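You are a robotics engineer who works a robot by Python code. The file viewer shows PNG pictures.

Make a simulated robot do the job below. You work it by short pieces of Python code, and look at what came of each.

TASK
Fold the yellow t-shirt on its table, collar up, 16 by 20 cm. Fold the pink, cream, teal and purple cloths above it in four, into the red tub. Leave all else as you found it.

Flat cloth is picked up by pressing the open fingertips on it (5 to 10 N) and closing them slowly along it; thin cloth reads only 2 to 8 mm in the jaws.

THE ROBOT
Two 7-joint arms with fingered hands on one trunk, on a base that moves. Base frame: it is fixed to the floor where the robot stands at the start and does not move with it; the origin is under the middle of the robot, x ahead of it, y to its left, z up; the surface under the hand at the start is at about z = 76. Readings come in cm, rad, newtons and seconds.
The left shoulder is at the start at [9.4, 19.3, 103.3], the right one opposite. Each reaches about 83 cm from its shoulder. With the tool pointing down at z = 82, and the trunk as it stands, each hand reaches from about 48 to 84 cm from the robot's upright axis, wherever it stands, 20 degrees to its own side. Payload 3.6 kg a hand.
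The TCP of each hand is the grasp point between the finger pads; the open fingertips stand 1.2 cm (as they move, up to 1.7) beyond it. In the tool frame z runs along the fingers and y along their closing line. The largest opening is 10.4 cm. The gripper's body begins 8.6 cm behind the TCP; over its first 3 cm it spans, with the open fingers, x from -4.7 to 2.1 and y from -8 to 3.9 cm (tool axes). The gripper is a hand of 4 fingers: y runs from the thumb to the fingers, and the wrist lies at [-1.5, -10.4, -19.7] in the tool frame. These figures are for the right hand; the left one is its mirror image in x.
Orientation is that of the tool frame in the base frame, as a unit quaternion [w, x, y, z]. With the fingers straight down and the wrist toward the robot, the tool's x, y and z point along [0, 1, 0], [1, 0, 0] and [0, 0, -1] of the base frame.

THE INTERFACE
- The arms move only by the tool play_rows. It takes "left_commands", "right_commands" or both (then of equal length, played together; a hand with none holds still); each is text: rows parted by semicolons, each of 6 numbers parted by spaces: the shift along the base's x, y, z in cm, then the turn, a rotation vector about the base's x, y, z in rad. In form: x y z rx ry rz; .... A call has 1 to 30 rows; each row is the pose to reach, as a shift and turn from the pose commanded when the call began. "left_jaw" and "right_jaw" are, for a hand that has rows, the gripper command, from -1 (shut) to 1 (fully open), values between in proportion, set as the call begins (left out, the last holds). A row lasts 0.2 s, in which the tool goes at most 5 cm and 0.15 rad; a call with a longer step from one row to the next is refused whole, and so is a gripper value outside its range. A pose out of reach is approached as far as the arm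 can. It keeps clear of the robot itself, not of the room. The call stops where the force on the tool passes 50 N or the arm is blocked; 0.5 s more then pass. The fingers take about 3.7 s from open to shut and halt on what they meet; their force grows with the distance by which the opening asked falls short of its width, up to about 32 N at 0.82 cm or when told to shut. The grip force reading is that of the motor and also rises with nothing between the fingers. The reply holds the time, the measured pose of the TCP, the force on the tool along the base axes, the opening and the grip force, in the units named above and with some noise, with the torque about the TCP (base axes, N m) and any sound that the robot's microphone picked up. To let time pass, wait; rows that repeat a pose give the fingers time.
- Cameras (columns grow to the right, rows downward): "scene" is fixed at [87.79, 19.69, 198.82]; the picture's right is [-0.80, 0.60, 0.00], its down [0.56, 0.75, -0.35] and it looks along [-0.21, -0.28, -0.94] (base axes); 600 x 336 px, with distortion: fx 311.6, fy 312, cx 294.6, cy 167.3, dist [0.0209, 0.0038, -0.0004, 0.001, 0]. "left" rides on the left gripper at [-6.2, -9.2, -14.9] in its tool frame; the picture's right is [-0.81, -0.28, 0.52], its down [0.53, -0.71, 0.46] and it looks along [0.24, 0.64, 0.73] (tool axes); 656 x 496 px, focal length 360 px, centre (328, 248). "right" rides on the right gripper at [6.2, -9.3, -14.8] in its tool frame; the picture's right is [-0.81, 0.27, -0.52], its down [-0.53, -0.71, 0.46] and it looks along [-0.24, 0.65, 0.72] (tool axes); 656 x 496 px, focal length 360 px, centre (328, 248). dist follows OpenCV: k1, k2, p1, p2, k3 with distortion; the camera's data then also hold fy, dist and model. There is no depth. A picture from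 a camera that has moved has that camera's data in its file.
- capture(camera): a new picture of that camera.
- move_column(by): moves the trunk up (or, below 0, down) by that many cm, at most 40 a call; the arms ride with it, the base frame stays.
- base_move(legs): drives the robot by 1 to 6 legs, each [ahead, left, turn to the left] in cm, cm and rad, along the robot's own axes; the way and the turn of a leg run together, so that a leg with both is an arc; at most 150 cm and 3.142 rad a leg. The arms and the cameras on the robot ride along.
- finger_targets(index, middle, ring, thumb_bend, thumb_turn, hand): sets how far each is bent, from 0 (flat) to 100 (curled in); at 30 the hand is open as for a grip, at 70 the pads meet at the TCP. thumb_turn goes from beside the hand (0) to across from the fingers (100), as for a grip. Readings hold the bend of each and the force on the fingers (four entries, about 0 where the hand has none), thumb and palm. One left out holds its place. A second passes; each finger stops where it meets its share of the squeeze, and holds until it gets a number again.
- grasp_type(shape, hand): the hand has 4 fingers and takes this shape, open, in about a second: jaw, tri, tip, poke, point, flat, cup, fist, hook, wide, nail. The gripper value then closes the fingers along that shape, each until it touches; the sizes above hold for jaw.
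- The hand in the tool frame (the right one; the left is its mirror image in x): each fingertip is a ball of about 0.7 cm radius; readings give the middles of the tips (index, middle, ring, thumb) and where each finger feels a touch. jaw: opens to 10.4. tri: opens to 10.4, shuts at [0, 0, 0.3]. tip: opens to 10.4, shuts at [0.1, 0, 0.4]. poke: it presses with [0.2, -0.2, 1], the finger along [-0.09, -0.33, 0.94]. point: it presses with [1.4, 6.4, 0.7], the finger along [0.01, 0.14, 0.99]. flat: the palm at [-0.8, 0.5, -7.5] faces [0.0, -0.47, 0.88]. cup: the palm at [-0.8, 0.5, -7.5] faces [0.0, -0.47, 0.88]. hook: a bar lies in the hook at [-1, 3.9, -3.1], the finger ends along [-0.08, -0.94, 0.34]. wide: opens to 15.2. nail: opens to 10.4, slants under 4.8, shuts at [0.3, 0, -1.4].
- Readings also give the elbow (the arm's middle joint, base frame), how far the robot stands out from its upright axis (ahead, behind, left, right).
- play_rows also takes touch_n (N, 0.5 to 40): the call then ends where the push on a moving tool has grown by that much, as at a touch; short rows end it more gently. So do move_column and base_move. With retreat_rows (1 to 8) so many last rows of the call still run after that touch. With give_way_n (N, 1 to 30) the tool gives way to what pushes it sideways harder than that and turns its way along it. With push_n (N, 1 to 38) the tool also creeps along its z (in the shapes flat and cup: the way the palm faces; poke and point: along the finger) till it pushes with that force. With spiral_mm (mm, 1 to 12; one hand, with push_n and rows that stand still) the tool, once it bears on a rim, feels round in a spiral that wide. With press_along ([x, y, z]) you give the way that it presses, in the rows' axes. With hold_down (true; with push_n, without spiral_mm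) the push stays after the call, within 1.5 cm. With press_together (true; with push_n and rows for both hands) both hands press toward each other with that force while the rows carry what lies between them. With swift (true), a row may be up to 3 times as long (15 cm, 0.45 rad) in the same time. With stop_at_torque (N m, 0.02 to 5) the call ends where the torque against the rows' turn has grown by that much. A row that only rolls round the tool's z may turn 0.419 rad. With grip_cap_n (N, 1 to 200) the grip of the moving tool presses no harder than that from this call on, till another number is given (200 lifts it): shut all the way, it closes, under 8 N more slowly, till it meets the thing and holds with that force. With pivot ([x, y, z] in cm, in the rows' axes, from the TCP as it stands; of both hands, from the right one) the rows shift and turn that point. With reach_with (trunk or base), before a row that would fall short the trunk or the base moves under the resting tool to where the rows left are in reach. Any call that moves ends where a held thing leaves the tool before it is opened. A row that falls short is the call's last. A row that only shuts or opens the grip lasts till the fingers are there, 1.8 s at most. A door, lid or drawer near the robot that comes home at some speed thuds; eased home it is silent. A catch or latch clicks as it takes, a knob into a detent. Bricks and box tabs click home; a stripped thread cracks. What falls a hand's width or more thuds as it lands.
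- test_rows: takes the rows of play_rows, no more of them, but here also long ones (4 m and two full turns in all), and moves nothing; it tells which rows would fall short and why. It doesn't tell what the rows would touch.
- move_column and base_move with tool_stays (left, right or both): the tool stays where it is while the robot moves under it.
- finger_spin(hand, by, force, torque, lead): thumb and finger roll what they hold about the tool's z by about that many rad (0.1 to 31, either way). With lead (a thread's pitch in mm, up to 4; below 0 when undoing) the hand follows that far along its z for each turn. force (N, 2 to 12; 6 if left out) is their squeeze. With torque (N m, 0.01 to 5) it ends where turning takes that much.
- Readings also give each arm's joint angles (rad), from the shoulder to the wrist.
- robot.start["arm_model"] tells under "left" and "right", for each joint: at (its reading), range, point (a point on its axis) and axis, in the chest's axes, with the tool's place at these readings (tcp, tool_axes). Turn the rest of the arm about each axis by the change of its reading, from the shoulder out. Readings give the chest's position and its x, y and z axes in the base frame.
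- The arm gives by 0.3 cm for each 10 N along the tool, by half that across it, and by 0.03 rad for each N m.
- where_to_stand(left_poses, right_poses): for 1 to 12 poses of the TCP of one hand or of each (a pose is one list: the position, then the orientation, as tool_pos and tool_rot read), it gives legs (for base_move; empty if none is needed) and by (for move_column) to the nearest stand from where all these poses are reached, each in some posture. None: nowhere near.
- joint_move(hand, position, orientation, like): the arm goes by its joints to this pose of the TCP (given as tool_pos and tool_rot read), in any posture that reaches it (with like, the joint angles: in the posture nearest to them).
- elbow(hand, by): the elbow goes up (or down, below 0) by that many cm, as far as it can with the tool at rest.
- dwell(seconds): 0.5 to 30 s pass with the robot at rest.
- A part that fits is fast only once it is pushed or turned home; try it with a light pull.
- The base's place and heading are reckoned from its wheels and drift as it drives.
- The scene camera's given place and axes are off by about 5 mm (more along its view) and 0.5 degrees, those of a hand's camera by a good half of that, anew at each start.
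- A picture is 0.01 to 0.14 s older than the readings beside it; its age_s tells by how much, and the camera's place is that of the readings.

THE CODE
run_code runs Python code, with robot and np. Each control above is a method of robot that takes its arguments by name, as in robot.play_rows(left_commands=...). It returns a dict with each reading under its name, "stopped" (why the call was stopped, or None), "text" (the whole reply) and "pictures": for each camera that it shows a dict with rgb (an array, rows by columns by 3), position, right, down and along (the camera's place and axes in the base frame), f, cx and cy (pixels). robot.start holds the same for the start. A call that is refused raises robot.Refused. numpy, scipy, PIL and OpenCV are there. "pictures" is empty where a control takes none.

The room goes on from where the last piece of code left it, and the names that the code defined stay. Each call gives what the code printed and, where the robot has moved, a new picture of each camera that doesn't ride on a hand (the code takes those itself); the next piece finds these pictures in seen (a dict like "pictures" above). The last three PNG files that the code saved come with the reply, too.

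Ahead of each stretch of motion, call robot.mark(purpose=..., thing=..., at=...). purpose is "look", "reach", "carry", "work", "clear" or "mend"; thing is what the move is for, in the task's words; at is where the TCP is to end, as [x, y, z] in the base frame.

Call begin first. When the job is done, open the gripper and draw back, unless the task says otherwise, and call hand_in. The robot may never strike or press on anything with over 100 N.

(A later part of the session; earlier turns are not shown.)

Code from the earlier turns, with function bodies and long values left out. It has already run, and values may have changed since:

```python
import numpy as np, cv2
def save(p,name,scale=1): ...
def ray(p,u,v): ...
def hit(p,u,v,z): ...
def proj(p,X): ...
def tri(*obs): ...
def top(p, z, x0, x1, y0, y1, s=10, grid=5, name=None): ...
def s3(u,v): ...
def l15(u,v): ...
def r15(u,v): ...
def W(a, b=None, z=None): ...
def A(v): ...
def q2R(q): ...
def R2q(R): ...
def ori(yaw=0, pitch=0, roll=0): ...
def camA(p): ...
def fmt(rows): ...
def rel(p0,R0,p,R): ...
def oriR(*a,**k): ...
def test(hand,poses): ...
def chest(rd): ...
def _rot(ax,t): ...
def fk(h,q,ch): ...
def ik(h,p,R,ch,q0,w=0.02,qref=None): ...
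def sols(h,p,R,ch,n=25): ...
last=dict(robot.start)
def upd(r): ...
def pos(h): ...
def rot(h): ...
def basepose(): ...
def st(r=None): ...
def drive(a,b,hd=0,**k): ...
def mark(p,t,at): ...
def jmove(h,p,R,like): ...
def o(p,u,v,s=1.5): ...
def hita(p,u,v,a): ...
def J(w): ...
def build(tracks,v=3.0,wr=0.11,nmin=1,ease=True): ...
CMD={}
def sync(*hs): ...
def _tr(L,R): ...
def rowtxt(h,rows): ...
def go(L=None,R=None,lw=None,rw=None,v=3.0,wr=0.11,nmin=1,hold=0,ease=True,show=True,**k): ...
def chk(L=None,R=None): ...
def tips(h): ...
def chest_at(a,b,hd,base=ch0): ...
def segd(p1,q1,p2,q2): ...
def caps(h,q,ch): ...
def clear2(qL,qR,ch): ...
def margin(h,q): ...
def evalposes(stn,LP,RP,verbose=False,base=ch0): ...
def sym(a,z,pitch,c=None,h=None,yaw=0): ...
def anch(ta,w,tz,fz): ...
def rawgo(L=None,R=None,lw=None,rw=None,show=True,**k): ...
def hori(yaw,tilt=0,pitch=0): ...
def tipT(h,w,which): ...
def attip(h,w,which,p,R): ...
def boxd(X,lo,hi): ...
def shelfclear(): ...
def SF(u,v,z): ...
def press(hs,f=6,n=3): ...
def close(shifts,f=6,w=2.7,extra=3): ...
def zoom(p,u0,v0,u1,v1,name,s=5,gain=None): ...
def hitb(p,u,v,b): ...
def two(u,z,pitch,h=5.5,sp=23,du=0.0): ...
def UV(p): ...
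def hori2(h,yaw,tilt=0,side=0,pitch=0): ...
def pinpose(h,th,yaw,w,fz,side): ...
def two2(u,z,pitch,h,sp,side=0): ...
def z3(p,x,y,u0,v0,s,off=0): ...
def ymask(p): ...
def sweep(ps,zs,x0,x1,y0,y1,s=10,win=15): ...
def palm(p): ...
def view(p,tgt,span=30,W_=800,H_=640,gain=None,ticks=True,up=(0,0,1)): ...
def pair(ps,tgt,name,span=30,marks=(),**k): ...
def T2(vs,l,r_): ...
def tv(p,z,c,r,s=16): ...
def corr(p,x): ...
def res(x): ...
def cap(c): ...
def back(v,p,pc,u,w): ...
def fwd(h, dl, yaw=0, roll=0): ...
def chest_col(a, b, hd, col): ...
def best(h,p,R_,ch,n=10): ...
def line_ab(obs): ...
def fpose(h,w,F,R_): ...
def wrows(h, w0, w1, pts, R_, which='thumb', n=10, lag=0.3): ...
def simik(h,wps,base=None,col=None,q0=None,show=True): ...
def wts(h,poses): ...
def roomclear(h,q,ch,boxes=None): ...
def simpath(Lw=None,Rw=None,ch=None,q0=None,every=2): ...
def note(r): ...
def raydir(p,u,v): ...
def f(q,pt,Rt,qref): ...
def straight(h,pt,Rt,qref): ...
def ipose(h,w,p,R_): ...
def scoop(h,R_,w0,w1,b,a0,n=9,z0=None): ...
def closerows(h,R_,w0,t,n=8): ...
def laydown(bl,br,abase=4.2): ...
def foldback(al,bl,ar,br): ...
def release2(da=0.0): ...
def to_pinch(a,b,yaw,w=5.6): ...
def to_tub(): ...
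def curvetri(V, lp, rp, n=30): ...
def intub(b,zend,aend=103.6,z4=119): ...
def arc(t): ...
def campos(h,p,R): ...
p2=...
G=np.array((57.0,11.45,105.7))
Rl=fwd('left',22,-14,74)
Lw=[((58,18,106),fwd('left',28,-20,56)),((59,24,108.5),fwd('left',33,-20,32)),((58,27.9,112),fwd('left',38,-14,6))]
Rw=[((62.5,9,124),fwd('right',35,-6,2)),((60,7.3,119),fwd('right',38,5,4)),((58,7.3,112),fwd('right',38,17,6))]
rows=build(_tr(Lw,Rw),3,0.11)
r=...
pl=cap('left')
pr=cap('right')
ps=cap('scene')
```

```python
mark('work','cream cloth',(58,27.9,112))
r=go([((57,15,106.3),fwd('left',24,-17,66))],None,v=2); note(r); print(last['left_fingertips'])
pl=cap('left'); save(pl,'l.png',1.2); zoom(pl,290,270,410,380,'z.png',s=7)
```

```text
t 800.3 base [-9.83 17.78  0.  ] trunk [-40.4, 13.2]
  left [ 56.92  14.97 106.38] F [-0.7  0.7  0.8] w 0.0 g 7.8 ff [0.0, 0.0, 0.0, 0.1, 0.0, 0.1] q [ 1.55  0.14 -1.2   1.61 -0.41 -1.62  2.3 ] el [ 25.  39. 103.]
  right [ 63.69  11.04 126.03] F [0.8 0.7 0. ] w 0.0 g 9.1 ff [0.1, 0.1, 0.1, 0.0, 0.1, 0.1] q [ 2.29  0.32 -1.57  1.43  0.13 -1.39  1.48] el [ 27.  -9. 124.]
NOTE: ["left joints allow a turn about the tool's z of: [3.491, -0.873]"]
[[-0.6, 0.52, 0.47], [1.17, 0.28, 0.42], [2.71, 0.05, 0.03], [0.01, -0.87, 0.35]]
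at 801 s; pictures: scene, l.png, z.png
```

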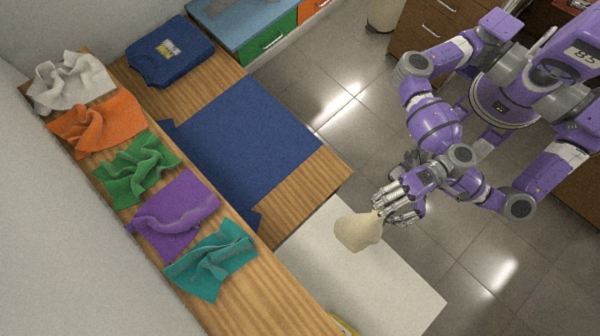

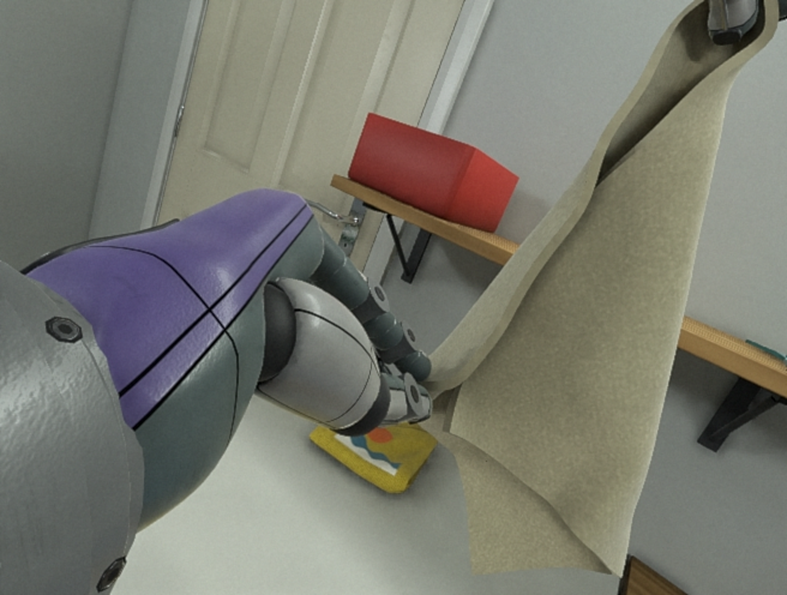

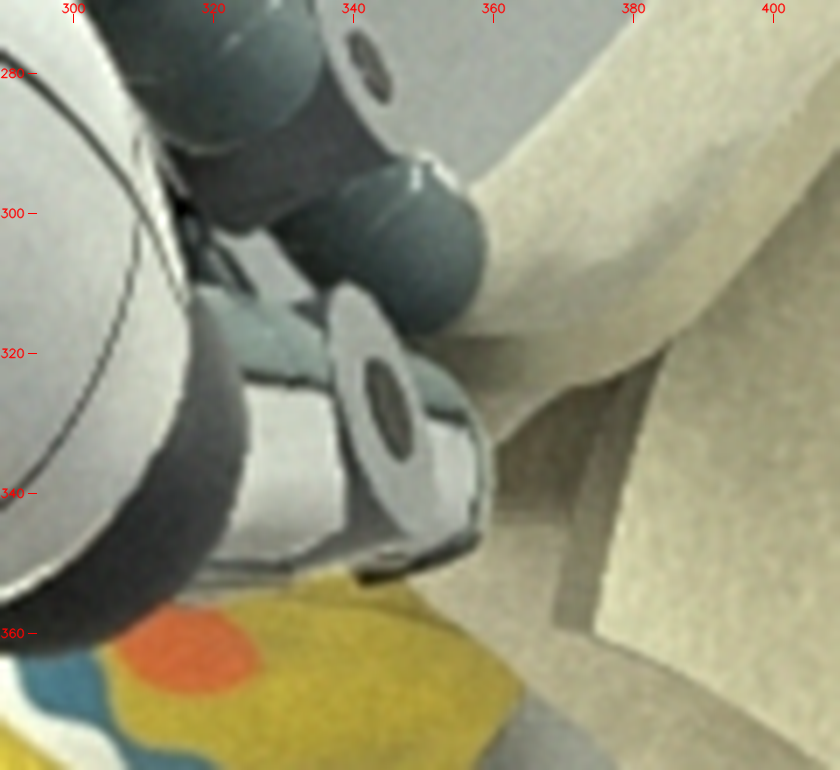

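```python
Lw=[((58,19.5,107),fwd('left',29,-20,50)),((59,24.5,109),fwd('left',33,-20,29)),((58,28.6,112.5),fwd('left',38,-14,6))]
Rw=[((62.5,9,124),fwd('right',35,-6,2)),((60,7.2,119),fwd('right',38,5,4)),((58,7.0,112),fwd('right',38,17,6))]
r=chk(Lw,Rw)
if 'every row' in r['text']:
    r=go(Lw,Rw,v=3); note(r); print(last['left_fingertips'],last['right_fingertips'])
pl=cap('left'); save(pl,'l.png',1.2); pr=cap('right'); save(pr,'r.png',1.2); ps=cap('scene'); zoom(ps,310,150,490,300,'z.png',s=5)
```

```text
every row is in reach
t 806.6 base [-9.83 17.78  0.  ] trunk [-40.4, 13.2]
  left [ 57.95  28.59 112.49] F [-0.6  0.2  0.4] w 0.0 g 7.6 ff [0.0, 0.1, 0.1, 0.1, 0.0, 0.0] q [ 1.89  0.82 -1.39  1.9   0.01 -0.88  1.52] el [ 20.  58. 114.]
  right [ 57.72   7.05 111.93] F [0.1 0.8 0.6] w 0.0 g 9.1 ff [0.1, 0.0, 0.0, 0.0, 0.0, 0.0] q [ 2.    0.86 -1.55  1.89 -0.02 -0.8   1.64] el [ 20. -23. 116.]
NOTE: ["left joints allow a turn about the tool's z of: [5.76, -2.269]", "right joints allow a turn about the tool's z of: [2.269, -5.76]"]
[[-0.6, 0.52, 0.47], [1.17, 0.28, 0.42], [2.71, 0.05, 0.03], [0.01, -0.84, 0.37]] [[0.72, 0.39, 0.42], [-1.23, 0.22, 0.55], [-2.84, -0.02, -0.01], [-0.19, -1.1, 0.54]]
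at 808 s; pictures: scene, l.png, r.png, z.png
```

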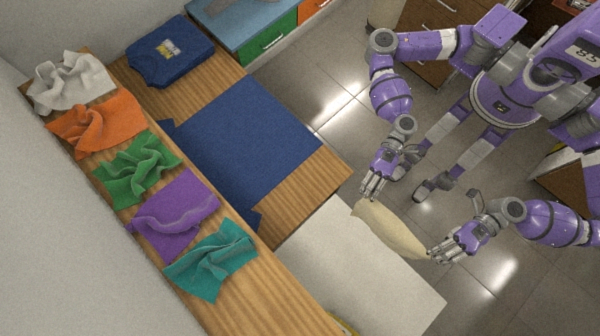

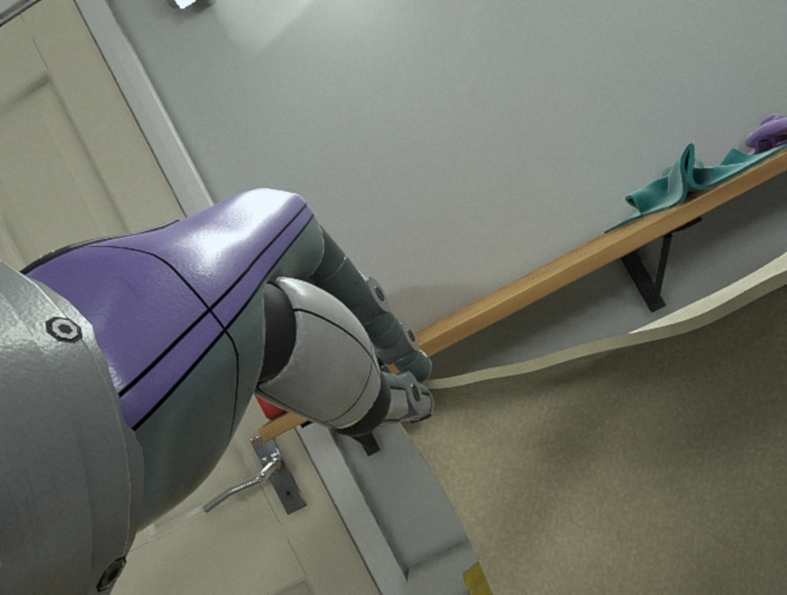

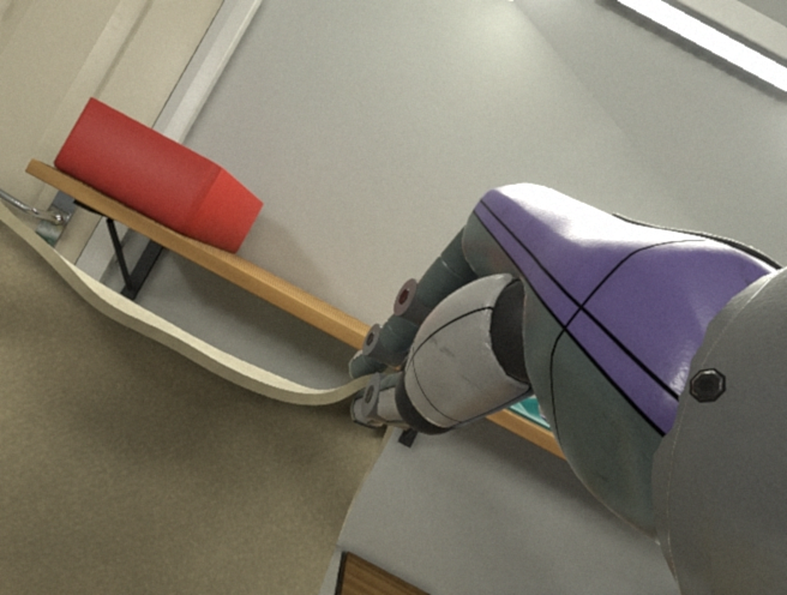

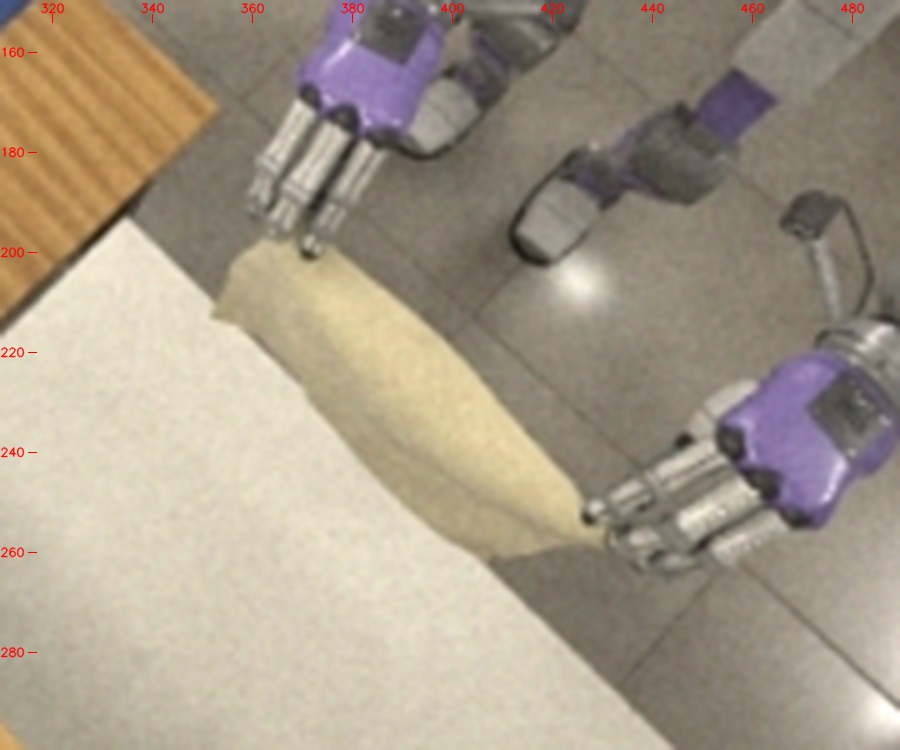

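```python
bl,br=29.0,6.6
mark('work','cream cloth',(75,bl,86.8))
r=laydown(bl,br,abase=3.6); print(last['left_fingertips'],last['right_fingertips'])
pl=cap('left'); save(pl,'l.png',1.2); pr=cap('right'); save(pr,'r.png',1.2); ps=cap('scene'); top(ps,76.4,50,90,-5,40,s=18,name='t.png');
```

```text
every row is in reach
t 812.6 base [-9.83 17.78  0.  ] trunk [-40.4, 13.2]
  left [61.95 28.99 86.84] F [-0.7 -0.3  0.5] w 0.0 g 7.9 ff [0.0, 0.1, 0.0, 0.1, 0.0, 0.0] q [ 1.58  0.61 -1.55  1.38 -0.47 -0.63  1.93] el [ 21.  52. 104.]
  right [61.71  6.69 86.83] F [-0.1  1.4  0.6] w 0.0 g 8.9 ff [0.0, 0.0, 0.0, 0.1, 0.0, 0.1] q [ 1.68  0.61 -1.72  1.39 -0.46 -0.68  2.04] el [ 22. -17. 107.]
NOTE: ["left joints allow a turn about the tool's z of: [2.269, -2.967]", "right joints allow a turn about the tool's z of: [2.793, -0.524]"]
t 814.4 base [ 3.39 17.75  0.  ] trunk [-40.4, 13.2]
  left [75.06 29.02 86.8 ] F [-0.5 -0.5  0.2] w 0.0 g 7.7 ff [0.1, 0.0, 0.0, 0.0, 0.0, 0.0] q [ 1.58  0.61 -1.55  1.38 -0.47 -0.63  1.92] el [ 34.  52. 104.]
  right [74.83  6.7  86.77] F [-0.2  1.2  0.7] w 0.0 g 9.3 ff [0.0, 0.0, 0.0, 0.0, 0.0, 0.1] q [ 1.68  0.61 -1.72  1.39 -0.46 -0.68  2.04] el [ 35. -17. 106.]
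[[-0.6, 0.52, 0.47], [1.17, 0.28, 0.42], [2.71, 0.05, 0.03], [0.01, -0.84, 0.37]] [[0.7, 0.26, 0.45], [-1.23, 0.22, 0.55], [-2.84, -0.02, -0.01], [-0.19, -1.1, 0.54]]
at 814 s; pictures: scene, l.png, r.png, t.png
```

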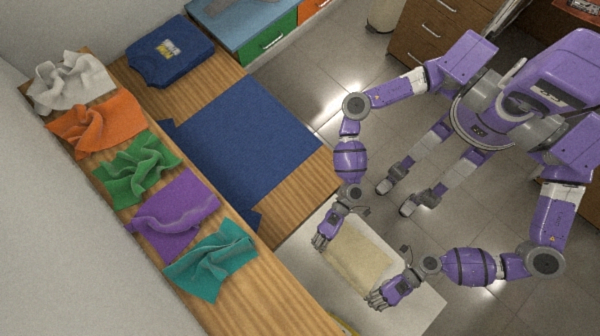

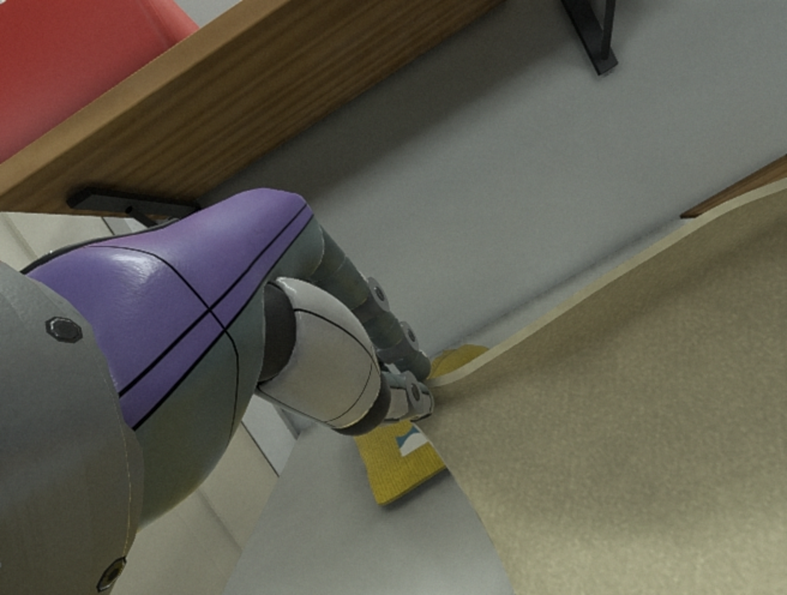

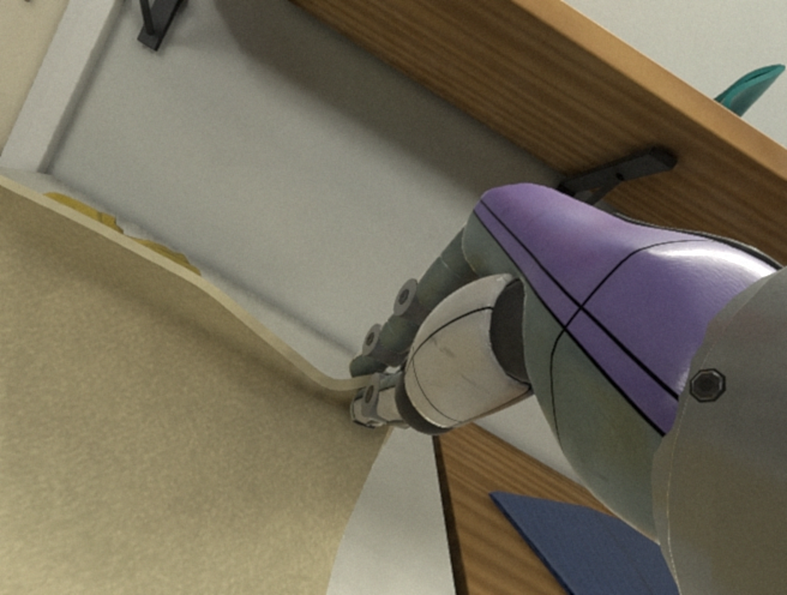

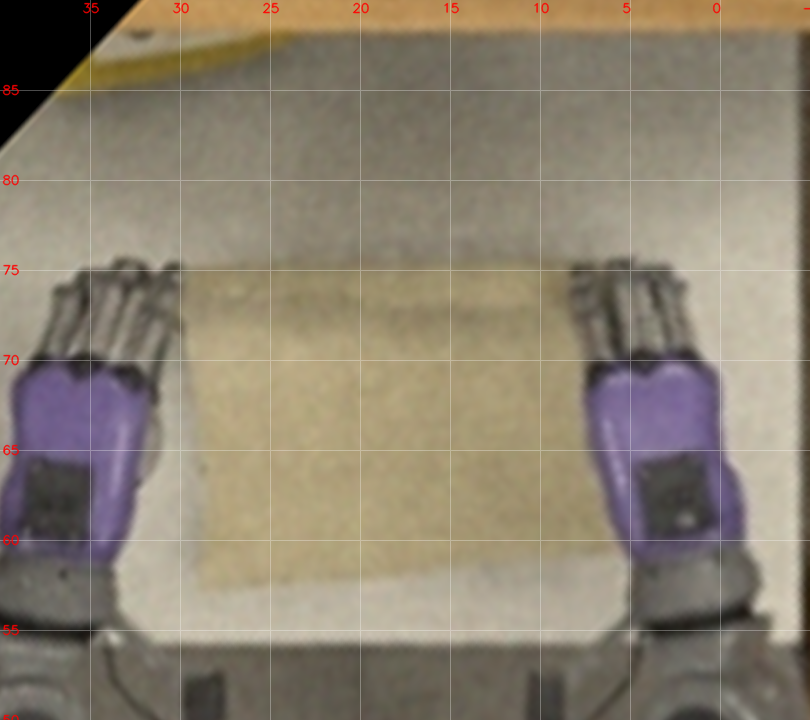

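```python
mark('work','cream cloth',(58.0,28.5,78.5))
r=foldback(58.0,28.5,61.0,5.9)
pl=cap('left'); save(pl,'l.png',1.2); pr=cap('right'); save(pr,'r.png',1.2); ps=cap('scene'); top(ps,76.8,50,80,-2,38,s=22,name='t.png');
```

```text
every row is in reach
t 817.4 base [ 3.44 17.75  0.  ] trunk [-40.4, 13.2]
  left [58.06 28.45 78.57] F [-0.3 -1.3  0.4] w 0.0 g 7.5 ff [0.0, 0.0, 0.0, 0.0, 0.1, 0.0] q [ 1.36  0.79 -1.67  1.87 -0.56 -1.01  1.89] el [ 28.  57. 101.]
  right [61.04  5.94 78.58] F [-0.9  1.9  1.4] w 0.0 g 9.3 ff [0.0, 0.0, 0.0, 0.0, 0.0, 0.0] q [ 1.51  0.77 -1.82  1.78 -0.53 -0.97  2.01] el [ 31. -21. 104.]
NOTE: ["left joints allow a turn about the tool's z of: [5.411, -3.316]", "right joints allow a turn about the tool's z of: [3.316, -5.411]"]
at 817 s; pictures: scene, l.png, r.png, t.png
```

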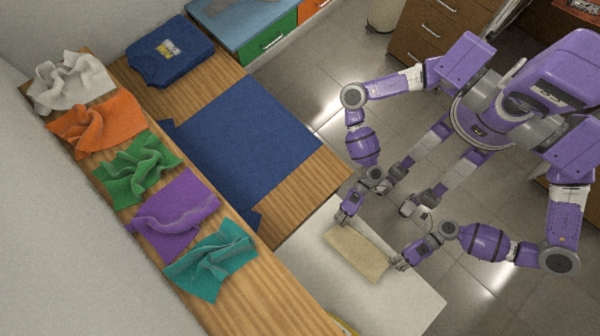

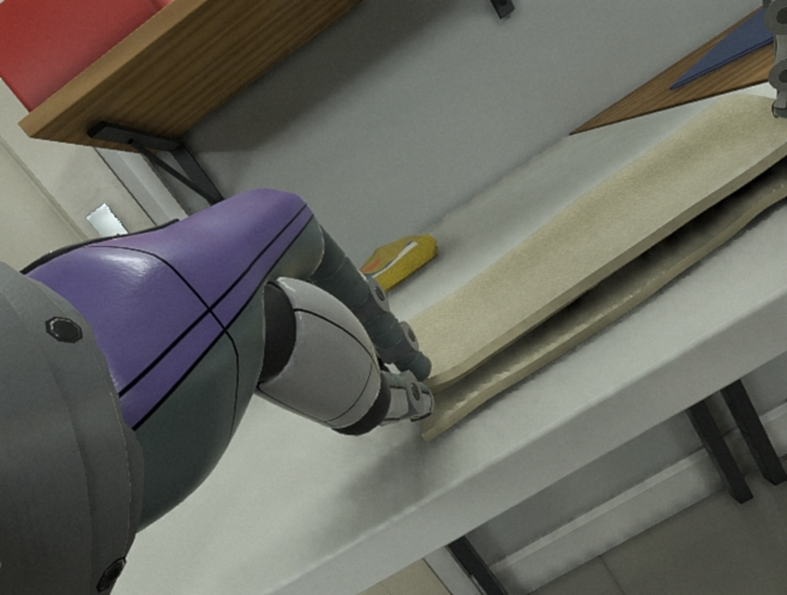

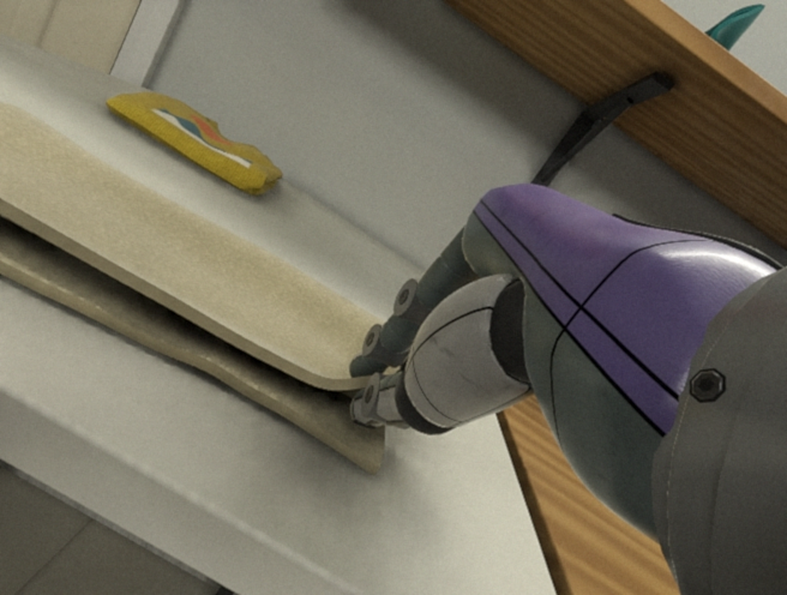

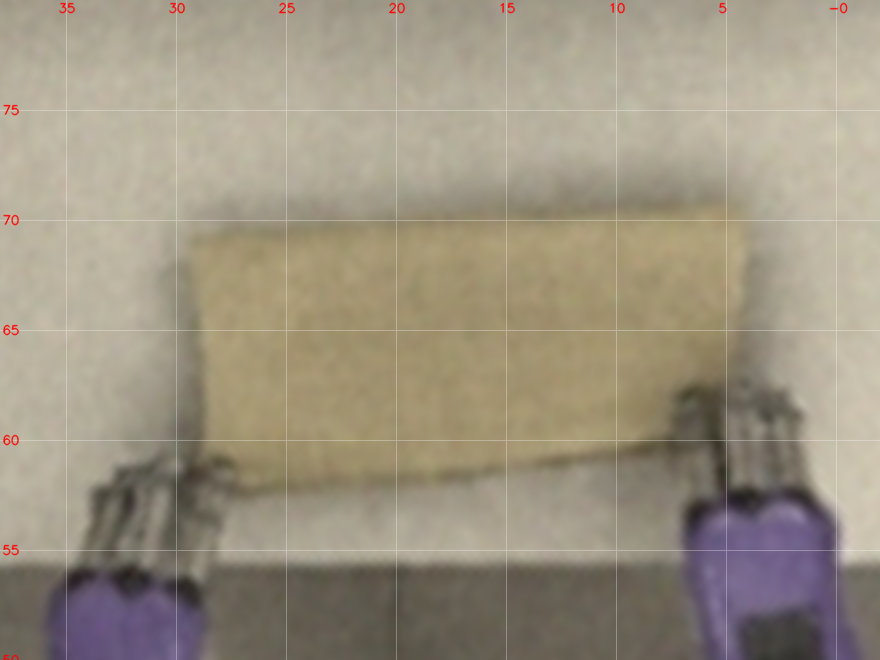

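```python
mark('clear','cream cloth',(56,32.5,79.4))
r=release2(0); note(r)
pl=cap('left'); save(pl,'l.png',1.2); pr=cap('right'); save(pr,'r.png',1.2); ps=cap('scene'); top(ps,76.8,50,80,-2,38,s=22,name='t.png');
```

```text
t 821.1 base [ 3.44 17.75  0.  ] trunk [-40.4, 13.2]
  left [56.53 32.47 79.66] F [-0.7 -0.   0.1] w 3.17 g 0.1 ff [0.0, 0.0, 0.0, 0.0, 0.1, 0.1] q [ 1.33  0.94 -1.65  1.96 -0.6  -0.96  1.91] el [ 26.  60. 103.]
  right [59.54  1.83 79.39] F [0.2 0.3 0.5] w 2.92 g 0.0 ff [0.1, 0.0, 0.1, 0.1, 0.0, 0.0] q [ 1.51  0.9  -1.83  1.86 -0.58 -0.93  2.04] el [ 28. -24. 105.]
NOTE: ["left joints allow a turn about the tool's z of: [5.411, -2.269]", "right joints allow a turn about the tool's z of: [2.793, -0.873]"]
at 821 s; pictures: scene, l.png, r.png, t.png
```

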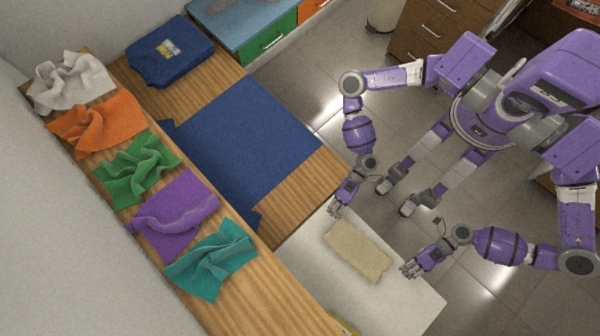

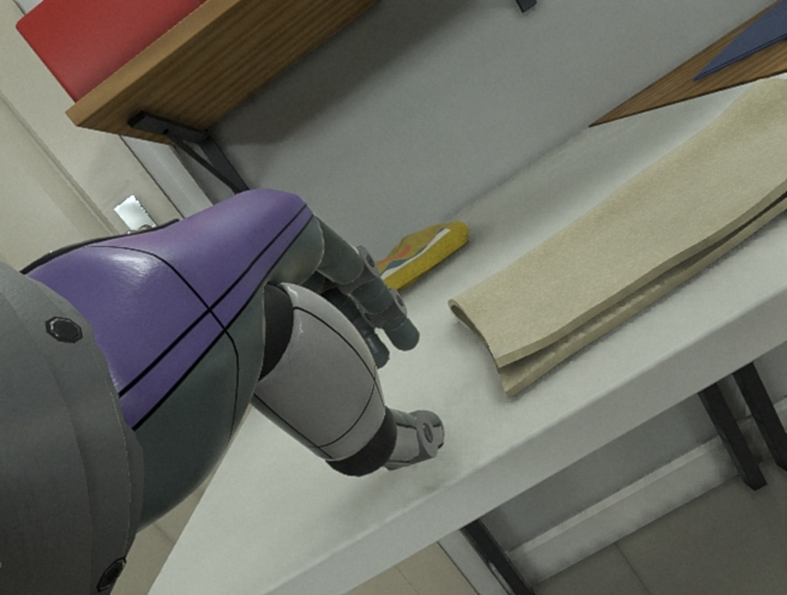

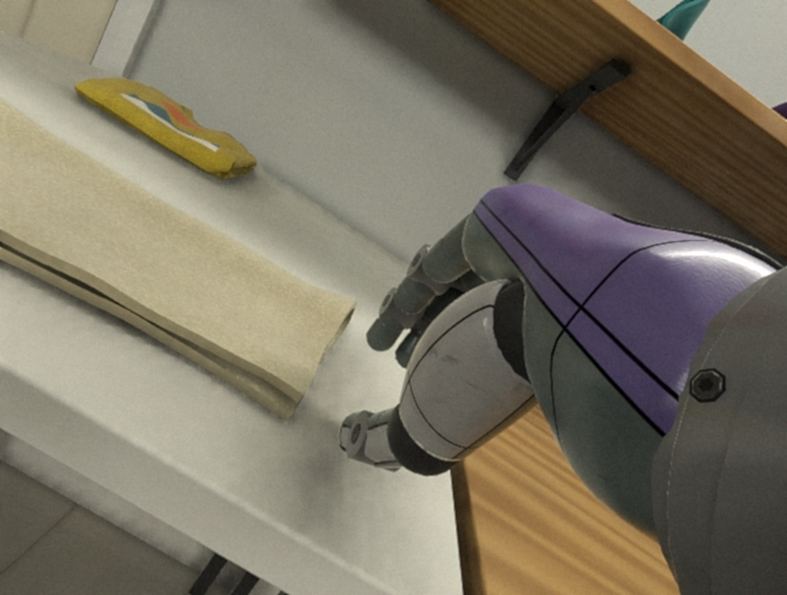

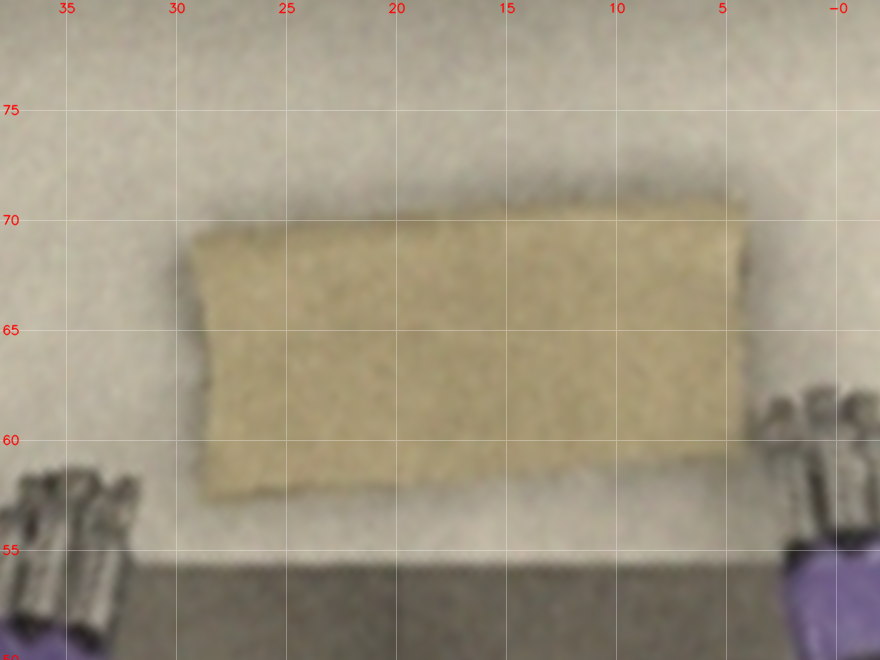

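```python
k=1.2
cl=hit(pl,511/k,397/k,76.1); cr=hit(pr,288/k,418/k,76.1); fl=hit(pl,449/k,303/k,77.8); fr=hit(pr,354/k,303/k,77.8)
print(cl.round(1),cr.round(1),fl.round(1),fr.round(1))
```

```text
[56.7 28.9 76.1] [58.6  4.3 76.1] [67.5 28.8 77.8] [71.9  4.3 77.8]
at 821 s; pictures: none, as the robot has not moved
```

```python
mark('reach','cream cloth',(62.3,17.4,78.6))
r=to_pinch(62.3,17.4,-86,w=4.5); print(tips('left').round(1))
pl=cap('left'); save(pl,'l.png',1.2); pr=cap('right'); save(pr,'r.png',1.2)
```

```text
NOTE: ["left joints allow a turn about the tool's z of: [0.873, -2.269]", "right joints allow a turn about the tool's z of: [2.094, -5.236]"]
left [66. 31. 85.] [ 1.79  0.86 -1.81  1.98  0.15 -0.81  1.27] 0.0 0.0 (7.6, 'white', 3)
left [63. 23. 84.] [ 2.16  0.59 -2.17  1.84  0.78 -0.4   0.78] 0.0 0.0 (7.0, 'white', 3)
left [62. 17. 80.] [ 1.89  0.37 -1.88  1.35  1.97 -0.65 -0.79] 0.0 0.0 (2.7, 'white', 3)
left [62. 17. 79.] [ 1.85  0.36 -1.87  1.31  1.97 -0.64 -0.83] 0.0 0.0 (1.1, 'white', 3)
every row is in reach
t 828.1 base [ 9.94 20.57 -0.  ] trunk [-40.4, 13.2]
  left [62.25 17.36 78.56] F [0.1 1.  0.1] w 4.44 g 0.1 ff [0.0, 0.0, 0.1, 0.0, 0.1, 0.1] q [ 1.5   0.36 -1.28  1.31  1.48 -0.99 -0.75] el [ 43.  49. 102.]
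  right [61.92  5.2  83.06] F [-0.2  0.6  0.6] w 2.92 g 0.0 ff [0.0, 0.0, 0.1, 0.0, 0.0, 0.1] q [ 1.5   1.03 -1.83  2.08 -0.67 -0.97  1.98] el [ 32. -24. 107.]
NOTE: ["left joints allow a turn about the tool's z of: [0.873, -2.618]"]
[[61.8 14.5 78.2]
 [63.5 14.5 78.2]
 [65.2 14.5 78.4]
 [62.  20.4 78.3]]
at 828 s; pictures: scene, l.png, r.png
```

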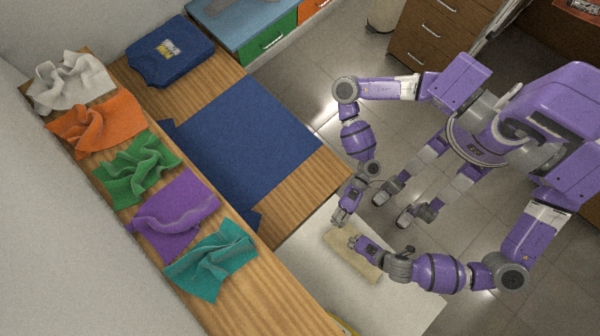

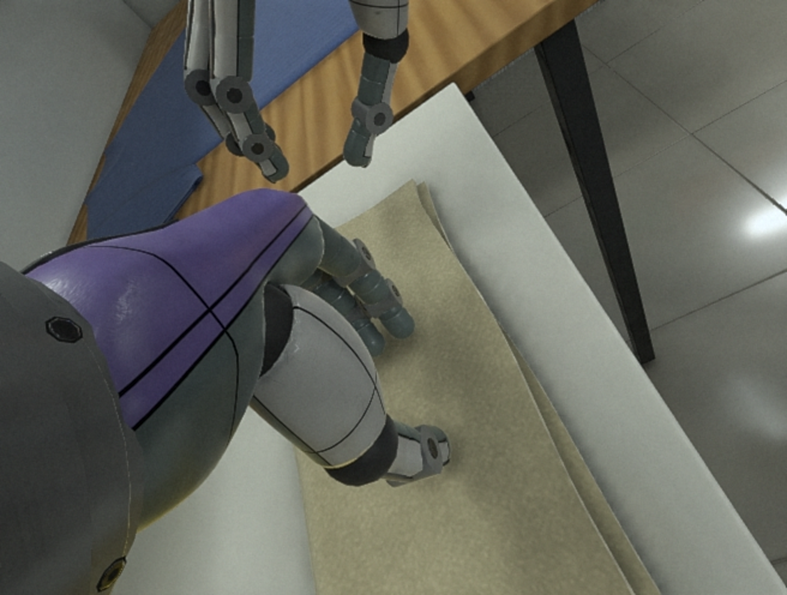

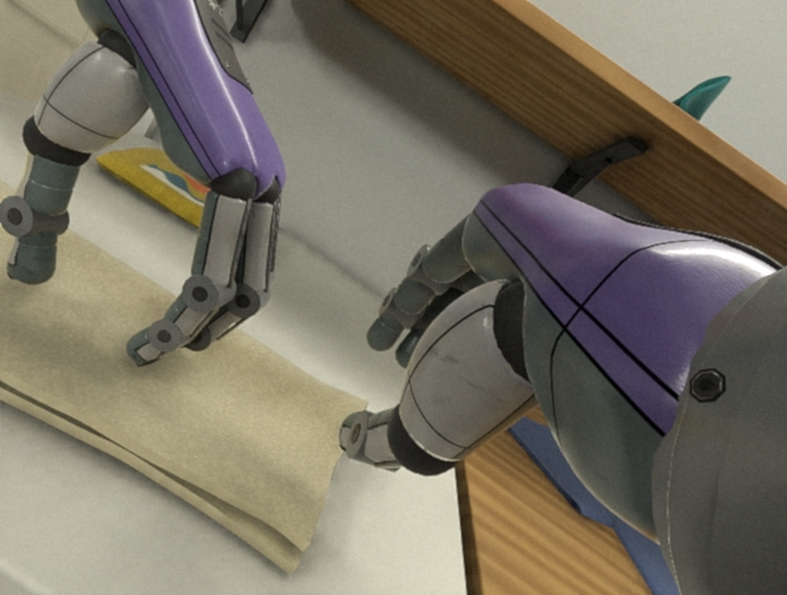

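```python
c=hit(pr,290/k,575/k,76.1); print(c.round(1),hit(pl,427/k,182/k,76.6).round(1))
db=c[1]-4.3; da=c[0]-58.6; print(da,db)
P=np.array((62.3+da,17.4+db,77.9))
mark('work','cream cloth',(P[0],P[1]+1.5,92))
r=go([(P,CMD['left'][1])],None,v=0.6,show=False,ease=False)
r=press(['left'],8.5); st(r)
p,R=CMD['left']
r=rawgo([(p,R)]*8,None,lw=0.6,push_n=8.5,grip_cap_n=13); print(last['left_fingertips'])
pl=cap('left'); save(pl,'l.png',1.2); pr=cap('right'); save(pr,'r.png',1.2)
```

```text
[58.1  4.2 76.1] [58.   4.7 76.6]
-0.4759670989785576 -0.09263392761003875
t 829.7 base [ 9.94 20.57 -0.  ] trunk [-40.4, 13.2]
  left [61.84 17.24 77.69] F [0.3 1.1 5.7] w 4.49 g 0.0 ff [0.1, 0.0, 0.1, 0.0, 0.0, 0.0] q [ 1.48  0.36 -1.29  1.31  1.46 -0.97 -0.76] el [ 43.  49. 101.]
  right [61.89  5.2  83.07] F [-0.2  0.5  0.6] w 2.92 g 0.1 ff [0.0, 0.0, 0.1, 0.0, 0.0, 0.1] q [ 1.49  1.03 -1.83  2.07 -0.67 -0.97  1.98] el [ 32. -24. 107.]
t 832.7 base [ 9.94 20.57 -0.  ] trunk [-40.4, 13.2]
  left [61.88 17.14 77.69] F [-0.2 -0.4  8. ] w 0.79 g 7.3 ff [0.0, 0.0, 0.0, 0.1, 0.0, 0.1] q [ 1.48  0.36 -1.28  1.31  1.46 -0.97 -0.76] el [ 43.  49. 101.]
  right [61.88  5.19 83.08] F [-0.2  0.5  0.7] w 2.92 g 0.1 ff [0.1, 0.0, 0.0, 0.1, 0.0, 0.0] q [ 1.49  1.03 -1.83  2.07 -0.67 -0.97  1.98] el [ 32. -24. 107.]
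[[-0.58, 1.11, 0.41], [1.05, 1.03, 0.47], [2.78, 0.55, -0.03], [0.13, -1.07, 0.25]]
at 833 s; pictures: scene, l.png, r.png
```

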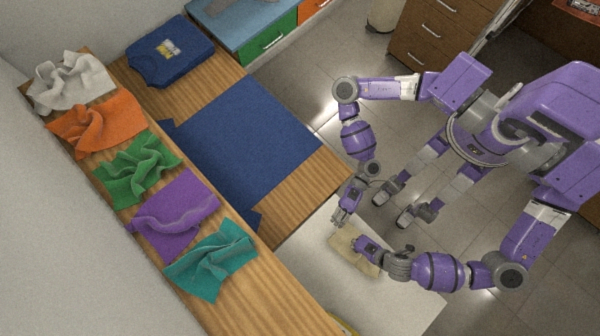

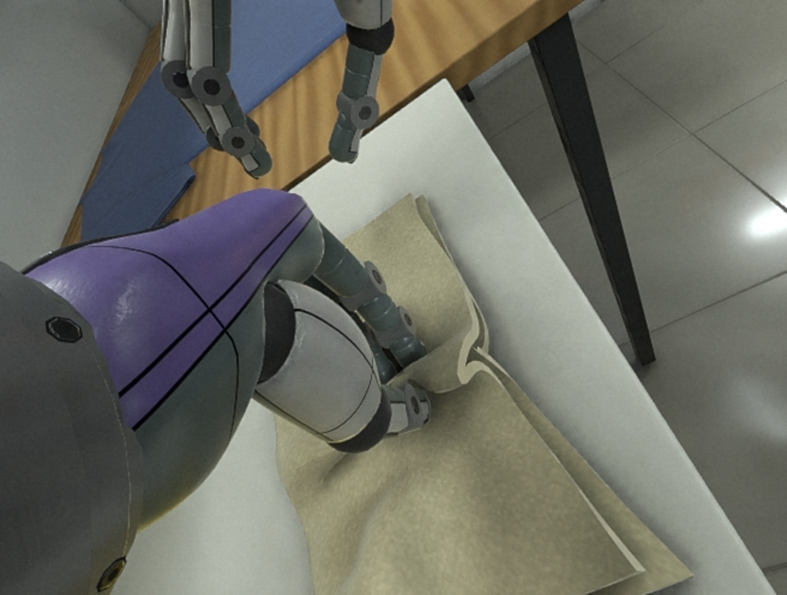

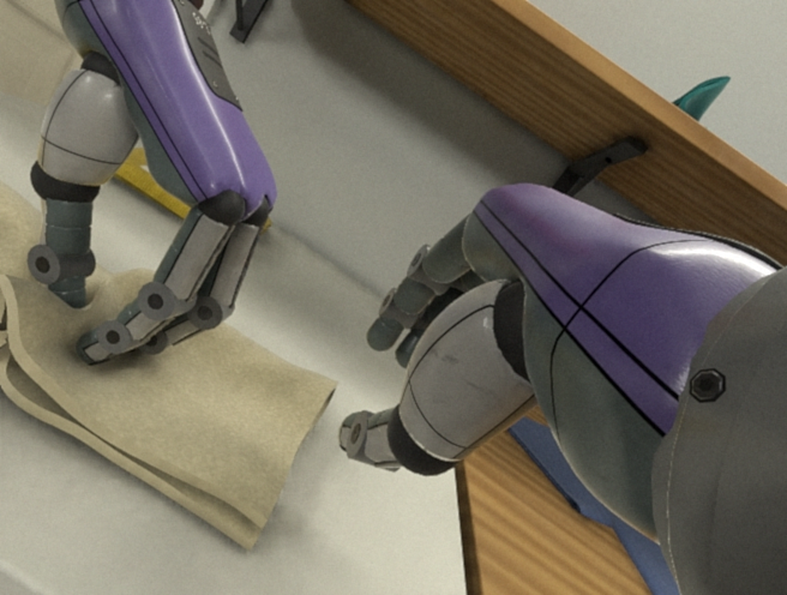

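```python
p,R=CMD['left']
r=go([(p+[0,0.5,6],R),(p+[0.5,1.6,14],hori(-82,0,3))],None,v=2.2); note(r); print(last['left_fingertips'])
pl=cap('left'); save(pl,'l.png',1.2); pr=cap('right'); save(pr,'r.png',1.2)
```

```text
t 835.0 base [ 9.94 20.57 -0.  ] trunk [-40.4, 13.2]
  left [62.29 18.88 91.28] F [ 0.3  0.6 -0.1] w 0.62 g 1.5 ff [0.0, 0.0, 0.1, 0.1, 0.0, 0.0] q [ 1.67  0.48 -1.21  1.6   1.46 -1.13 -0.46] el [ 44.  52. 107.]
  right [61.92  5.19 83.06] F [-0.1  0.5  0.6] w 2.92 g 0.1 ff [0.1, 0.1, 0.0, 0.1, 0.0, 0.0] q [ 1.5   1.03 -1.83  2.08 -0.66 -0.97  1.98] el [ 32. -24. 107.]
NOTE: ["left joints allow a turn about the tool's z of: [2.269, -3.316]"]
[[-0.6, 1.11, 0.46], [1.05, 1.03, 0.47], [2.82, 0.38, 0.03], [0.12, -1.27, 0.34]]
at 836 s; pictures: scene, l.png, r.png
```

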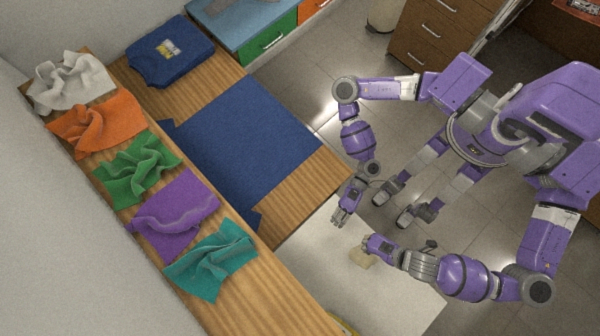

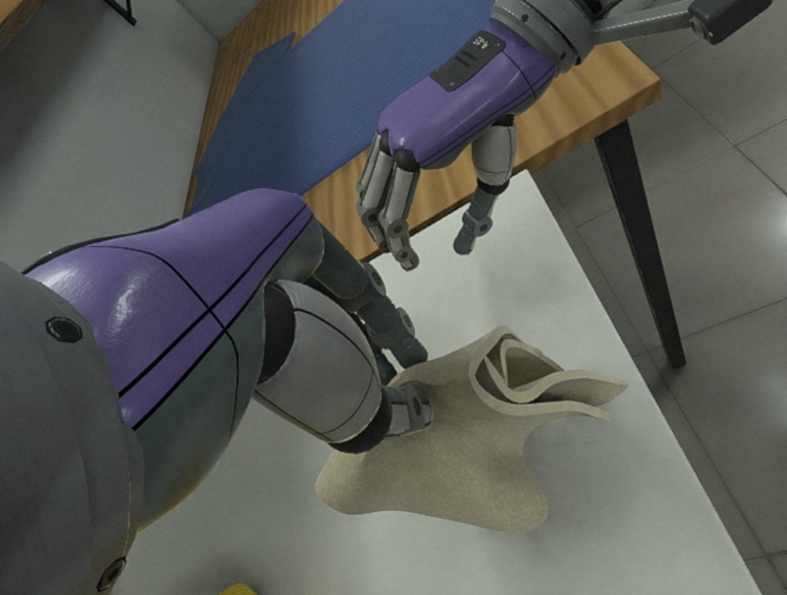

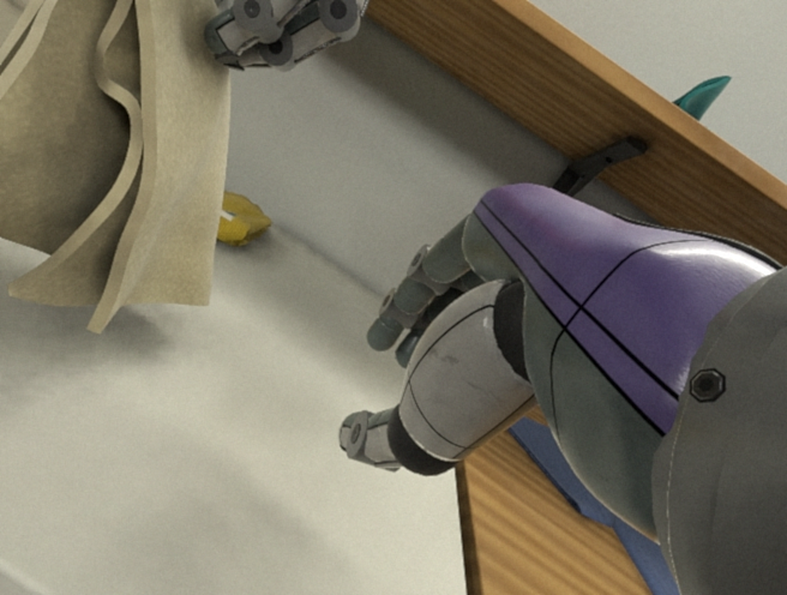

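```python
r=rawgo([CMD['left']]*2,None,lw=0,grip_cap_n=5,show=False); print(last['left_fingertips'],last['left_grip_force'])
mark('carry','cream cloth',(85,41.8,125))
r=to_tub()
pl=cap('left'); save(pl,'l.png',1.2); pr=cap('right'); save(pr,'r.png',1.2); V=pair([pl,pr],(84,41,118),'p.png',span=22)
```

```text
[[-0.7, 1.1, 0.5], [1.12, 0.92, 0.41], [2.77, 0.29, -0.04], [0.17, -1.09, 0.3]] 4.7
every row is in reach
NOTE: ["left joints allow a turn about the tool's z of: [2.269, -2.618]", "right joints allow a turn about the tool's z of: [2.443, 0.0]"]
t 843.0 base [24.37 22.48  0.01] trunk [-40.4, 13.3]
  left [ 84.9   42.14 124.53] F [0.1 0.5 0. ] w 0.25 g 5.0 ff [0.0, 0.0, 0.1, 0.0, 0.0, 0.0] q [ 2.08  0.82 -0.9   1.87  0.86 -1.52  0.81] el [ 54.  63. 119.]
  right [ 82.02  12.15 122.98] F [-0.   0.8  0.7] w 2.92 g 0.1 ff [0.0, 0.0, 0.0, 0.0, 0.1, 0.0] q [ 2.64  1.06 -1.81  2.04  1.04 -0.5   0.92] el [ 47. -22. 126.]
[[-0.66, 0.98, 0.5], [1.07, 0.93, 0.53], [2.77, 0.29, -0.04], [0.27, -1.01, 0.23]]
at 844 s; pictures: scene, l.png, r.png, p.png
```

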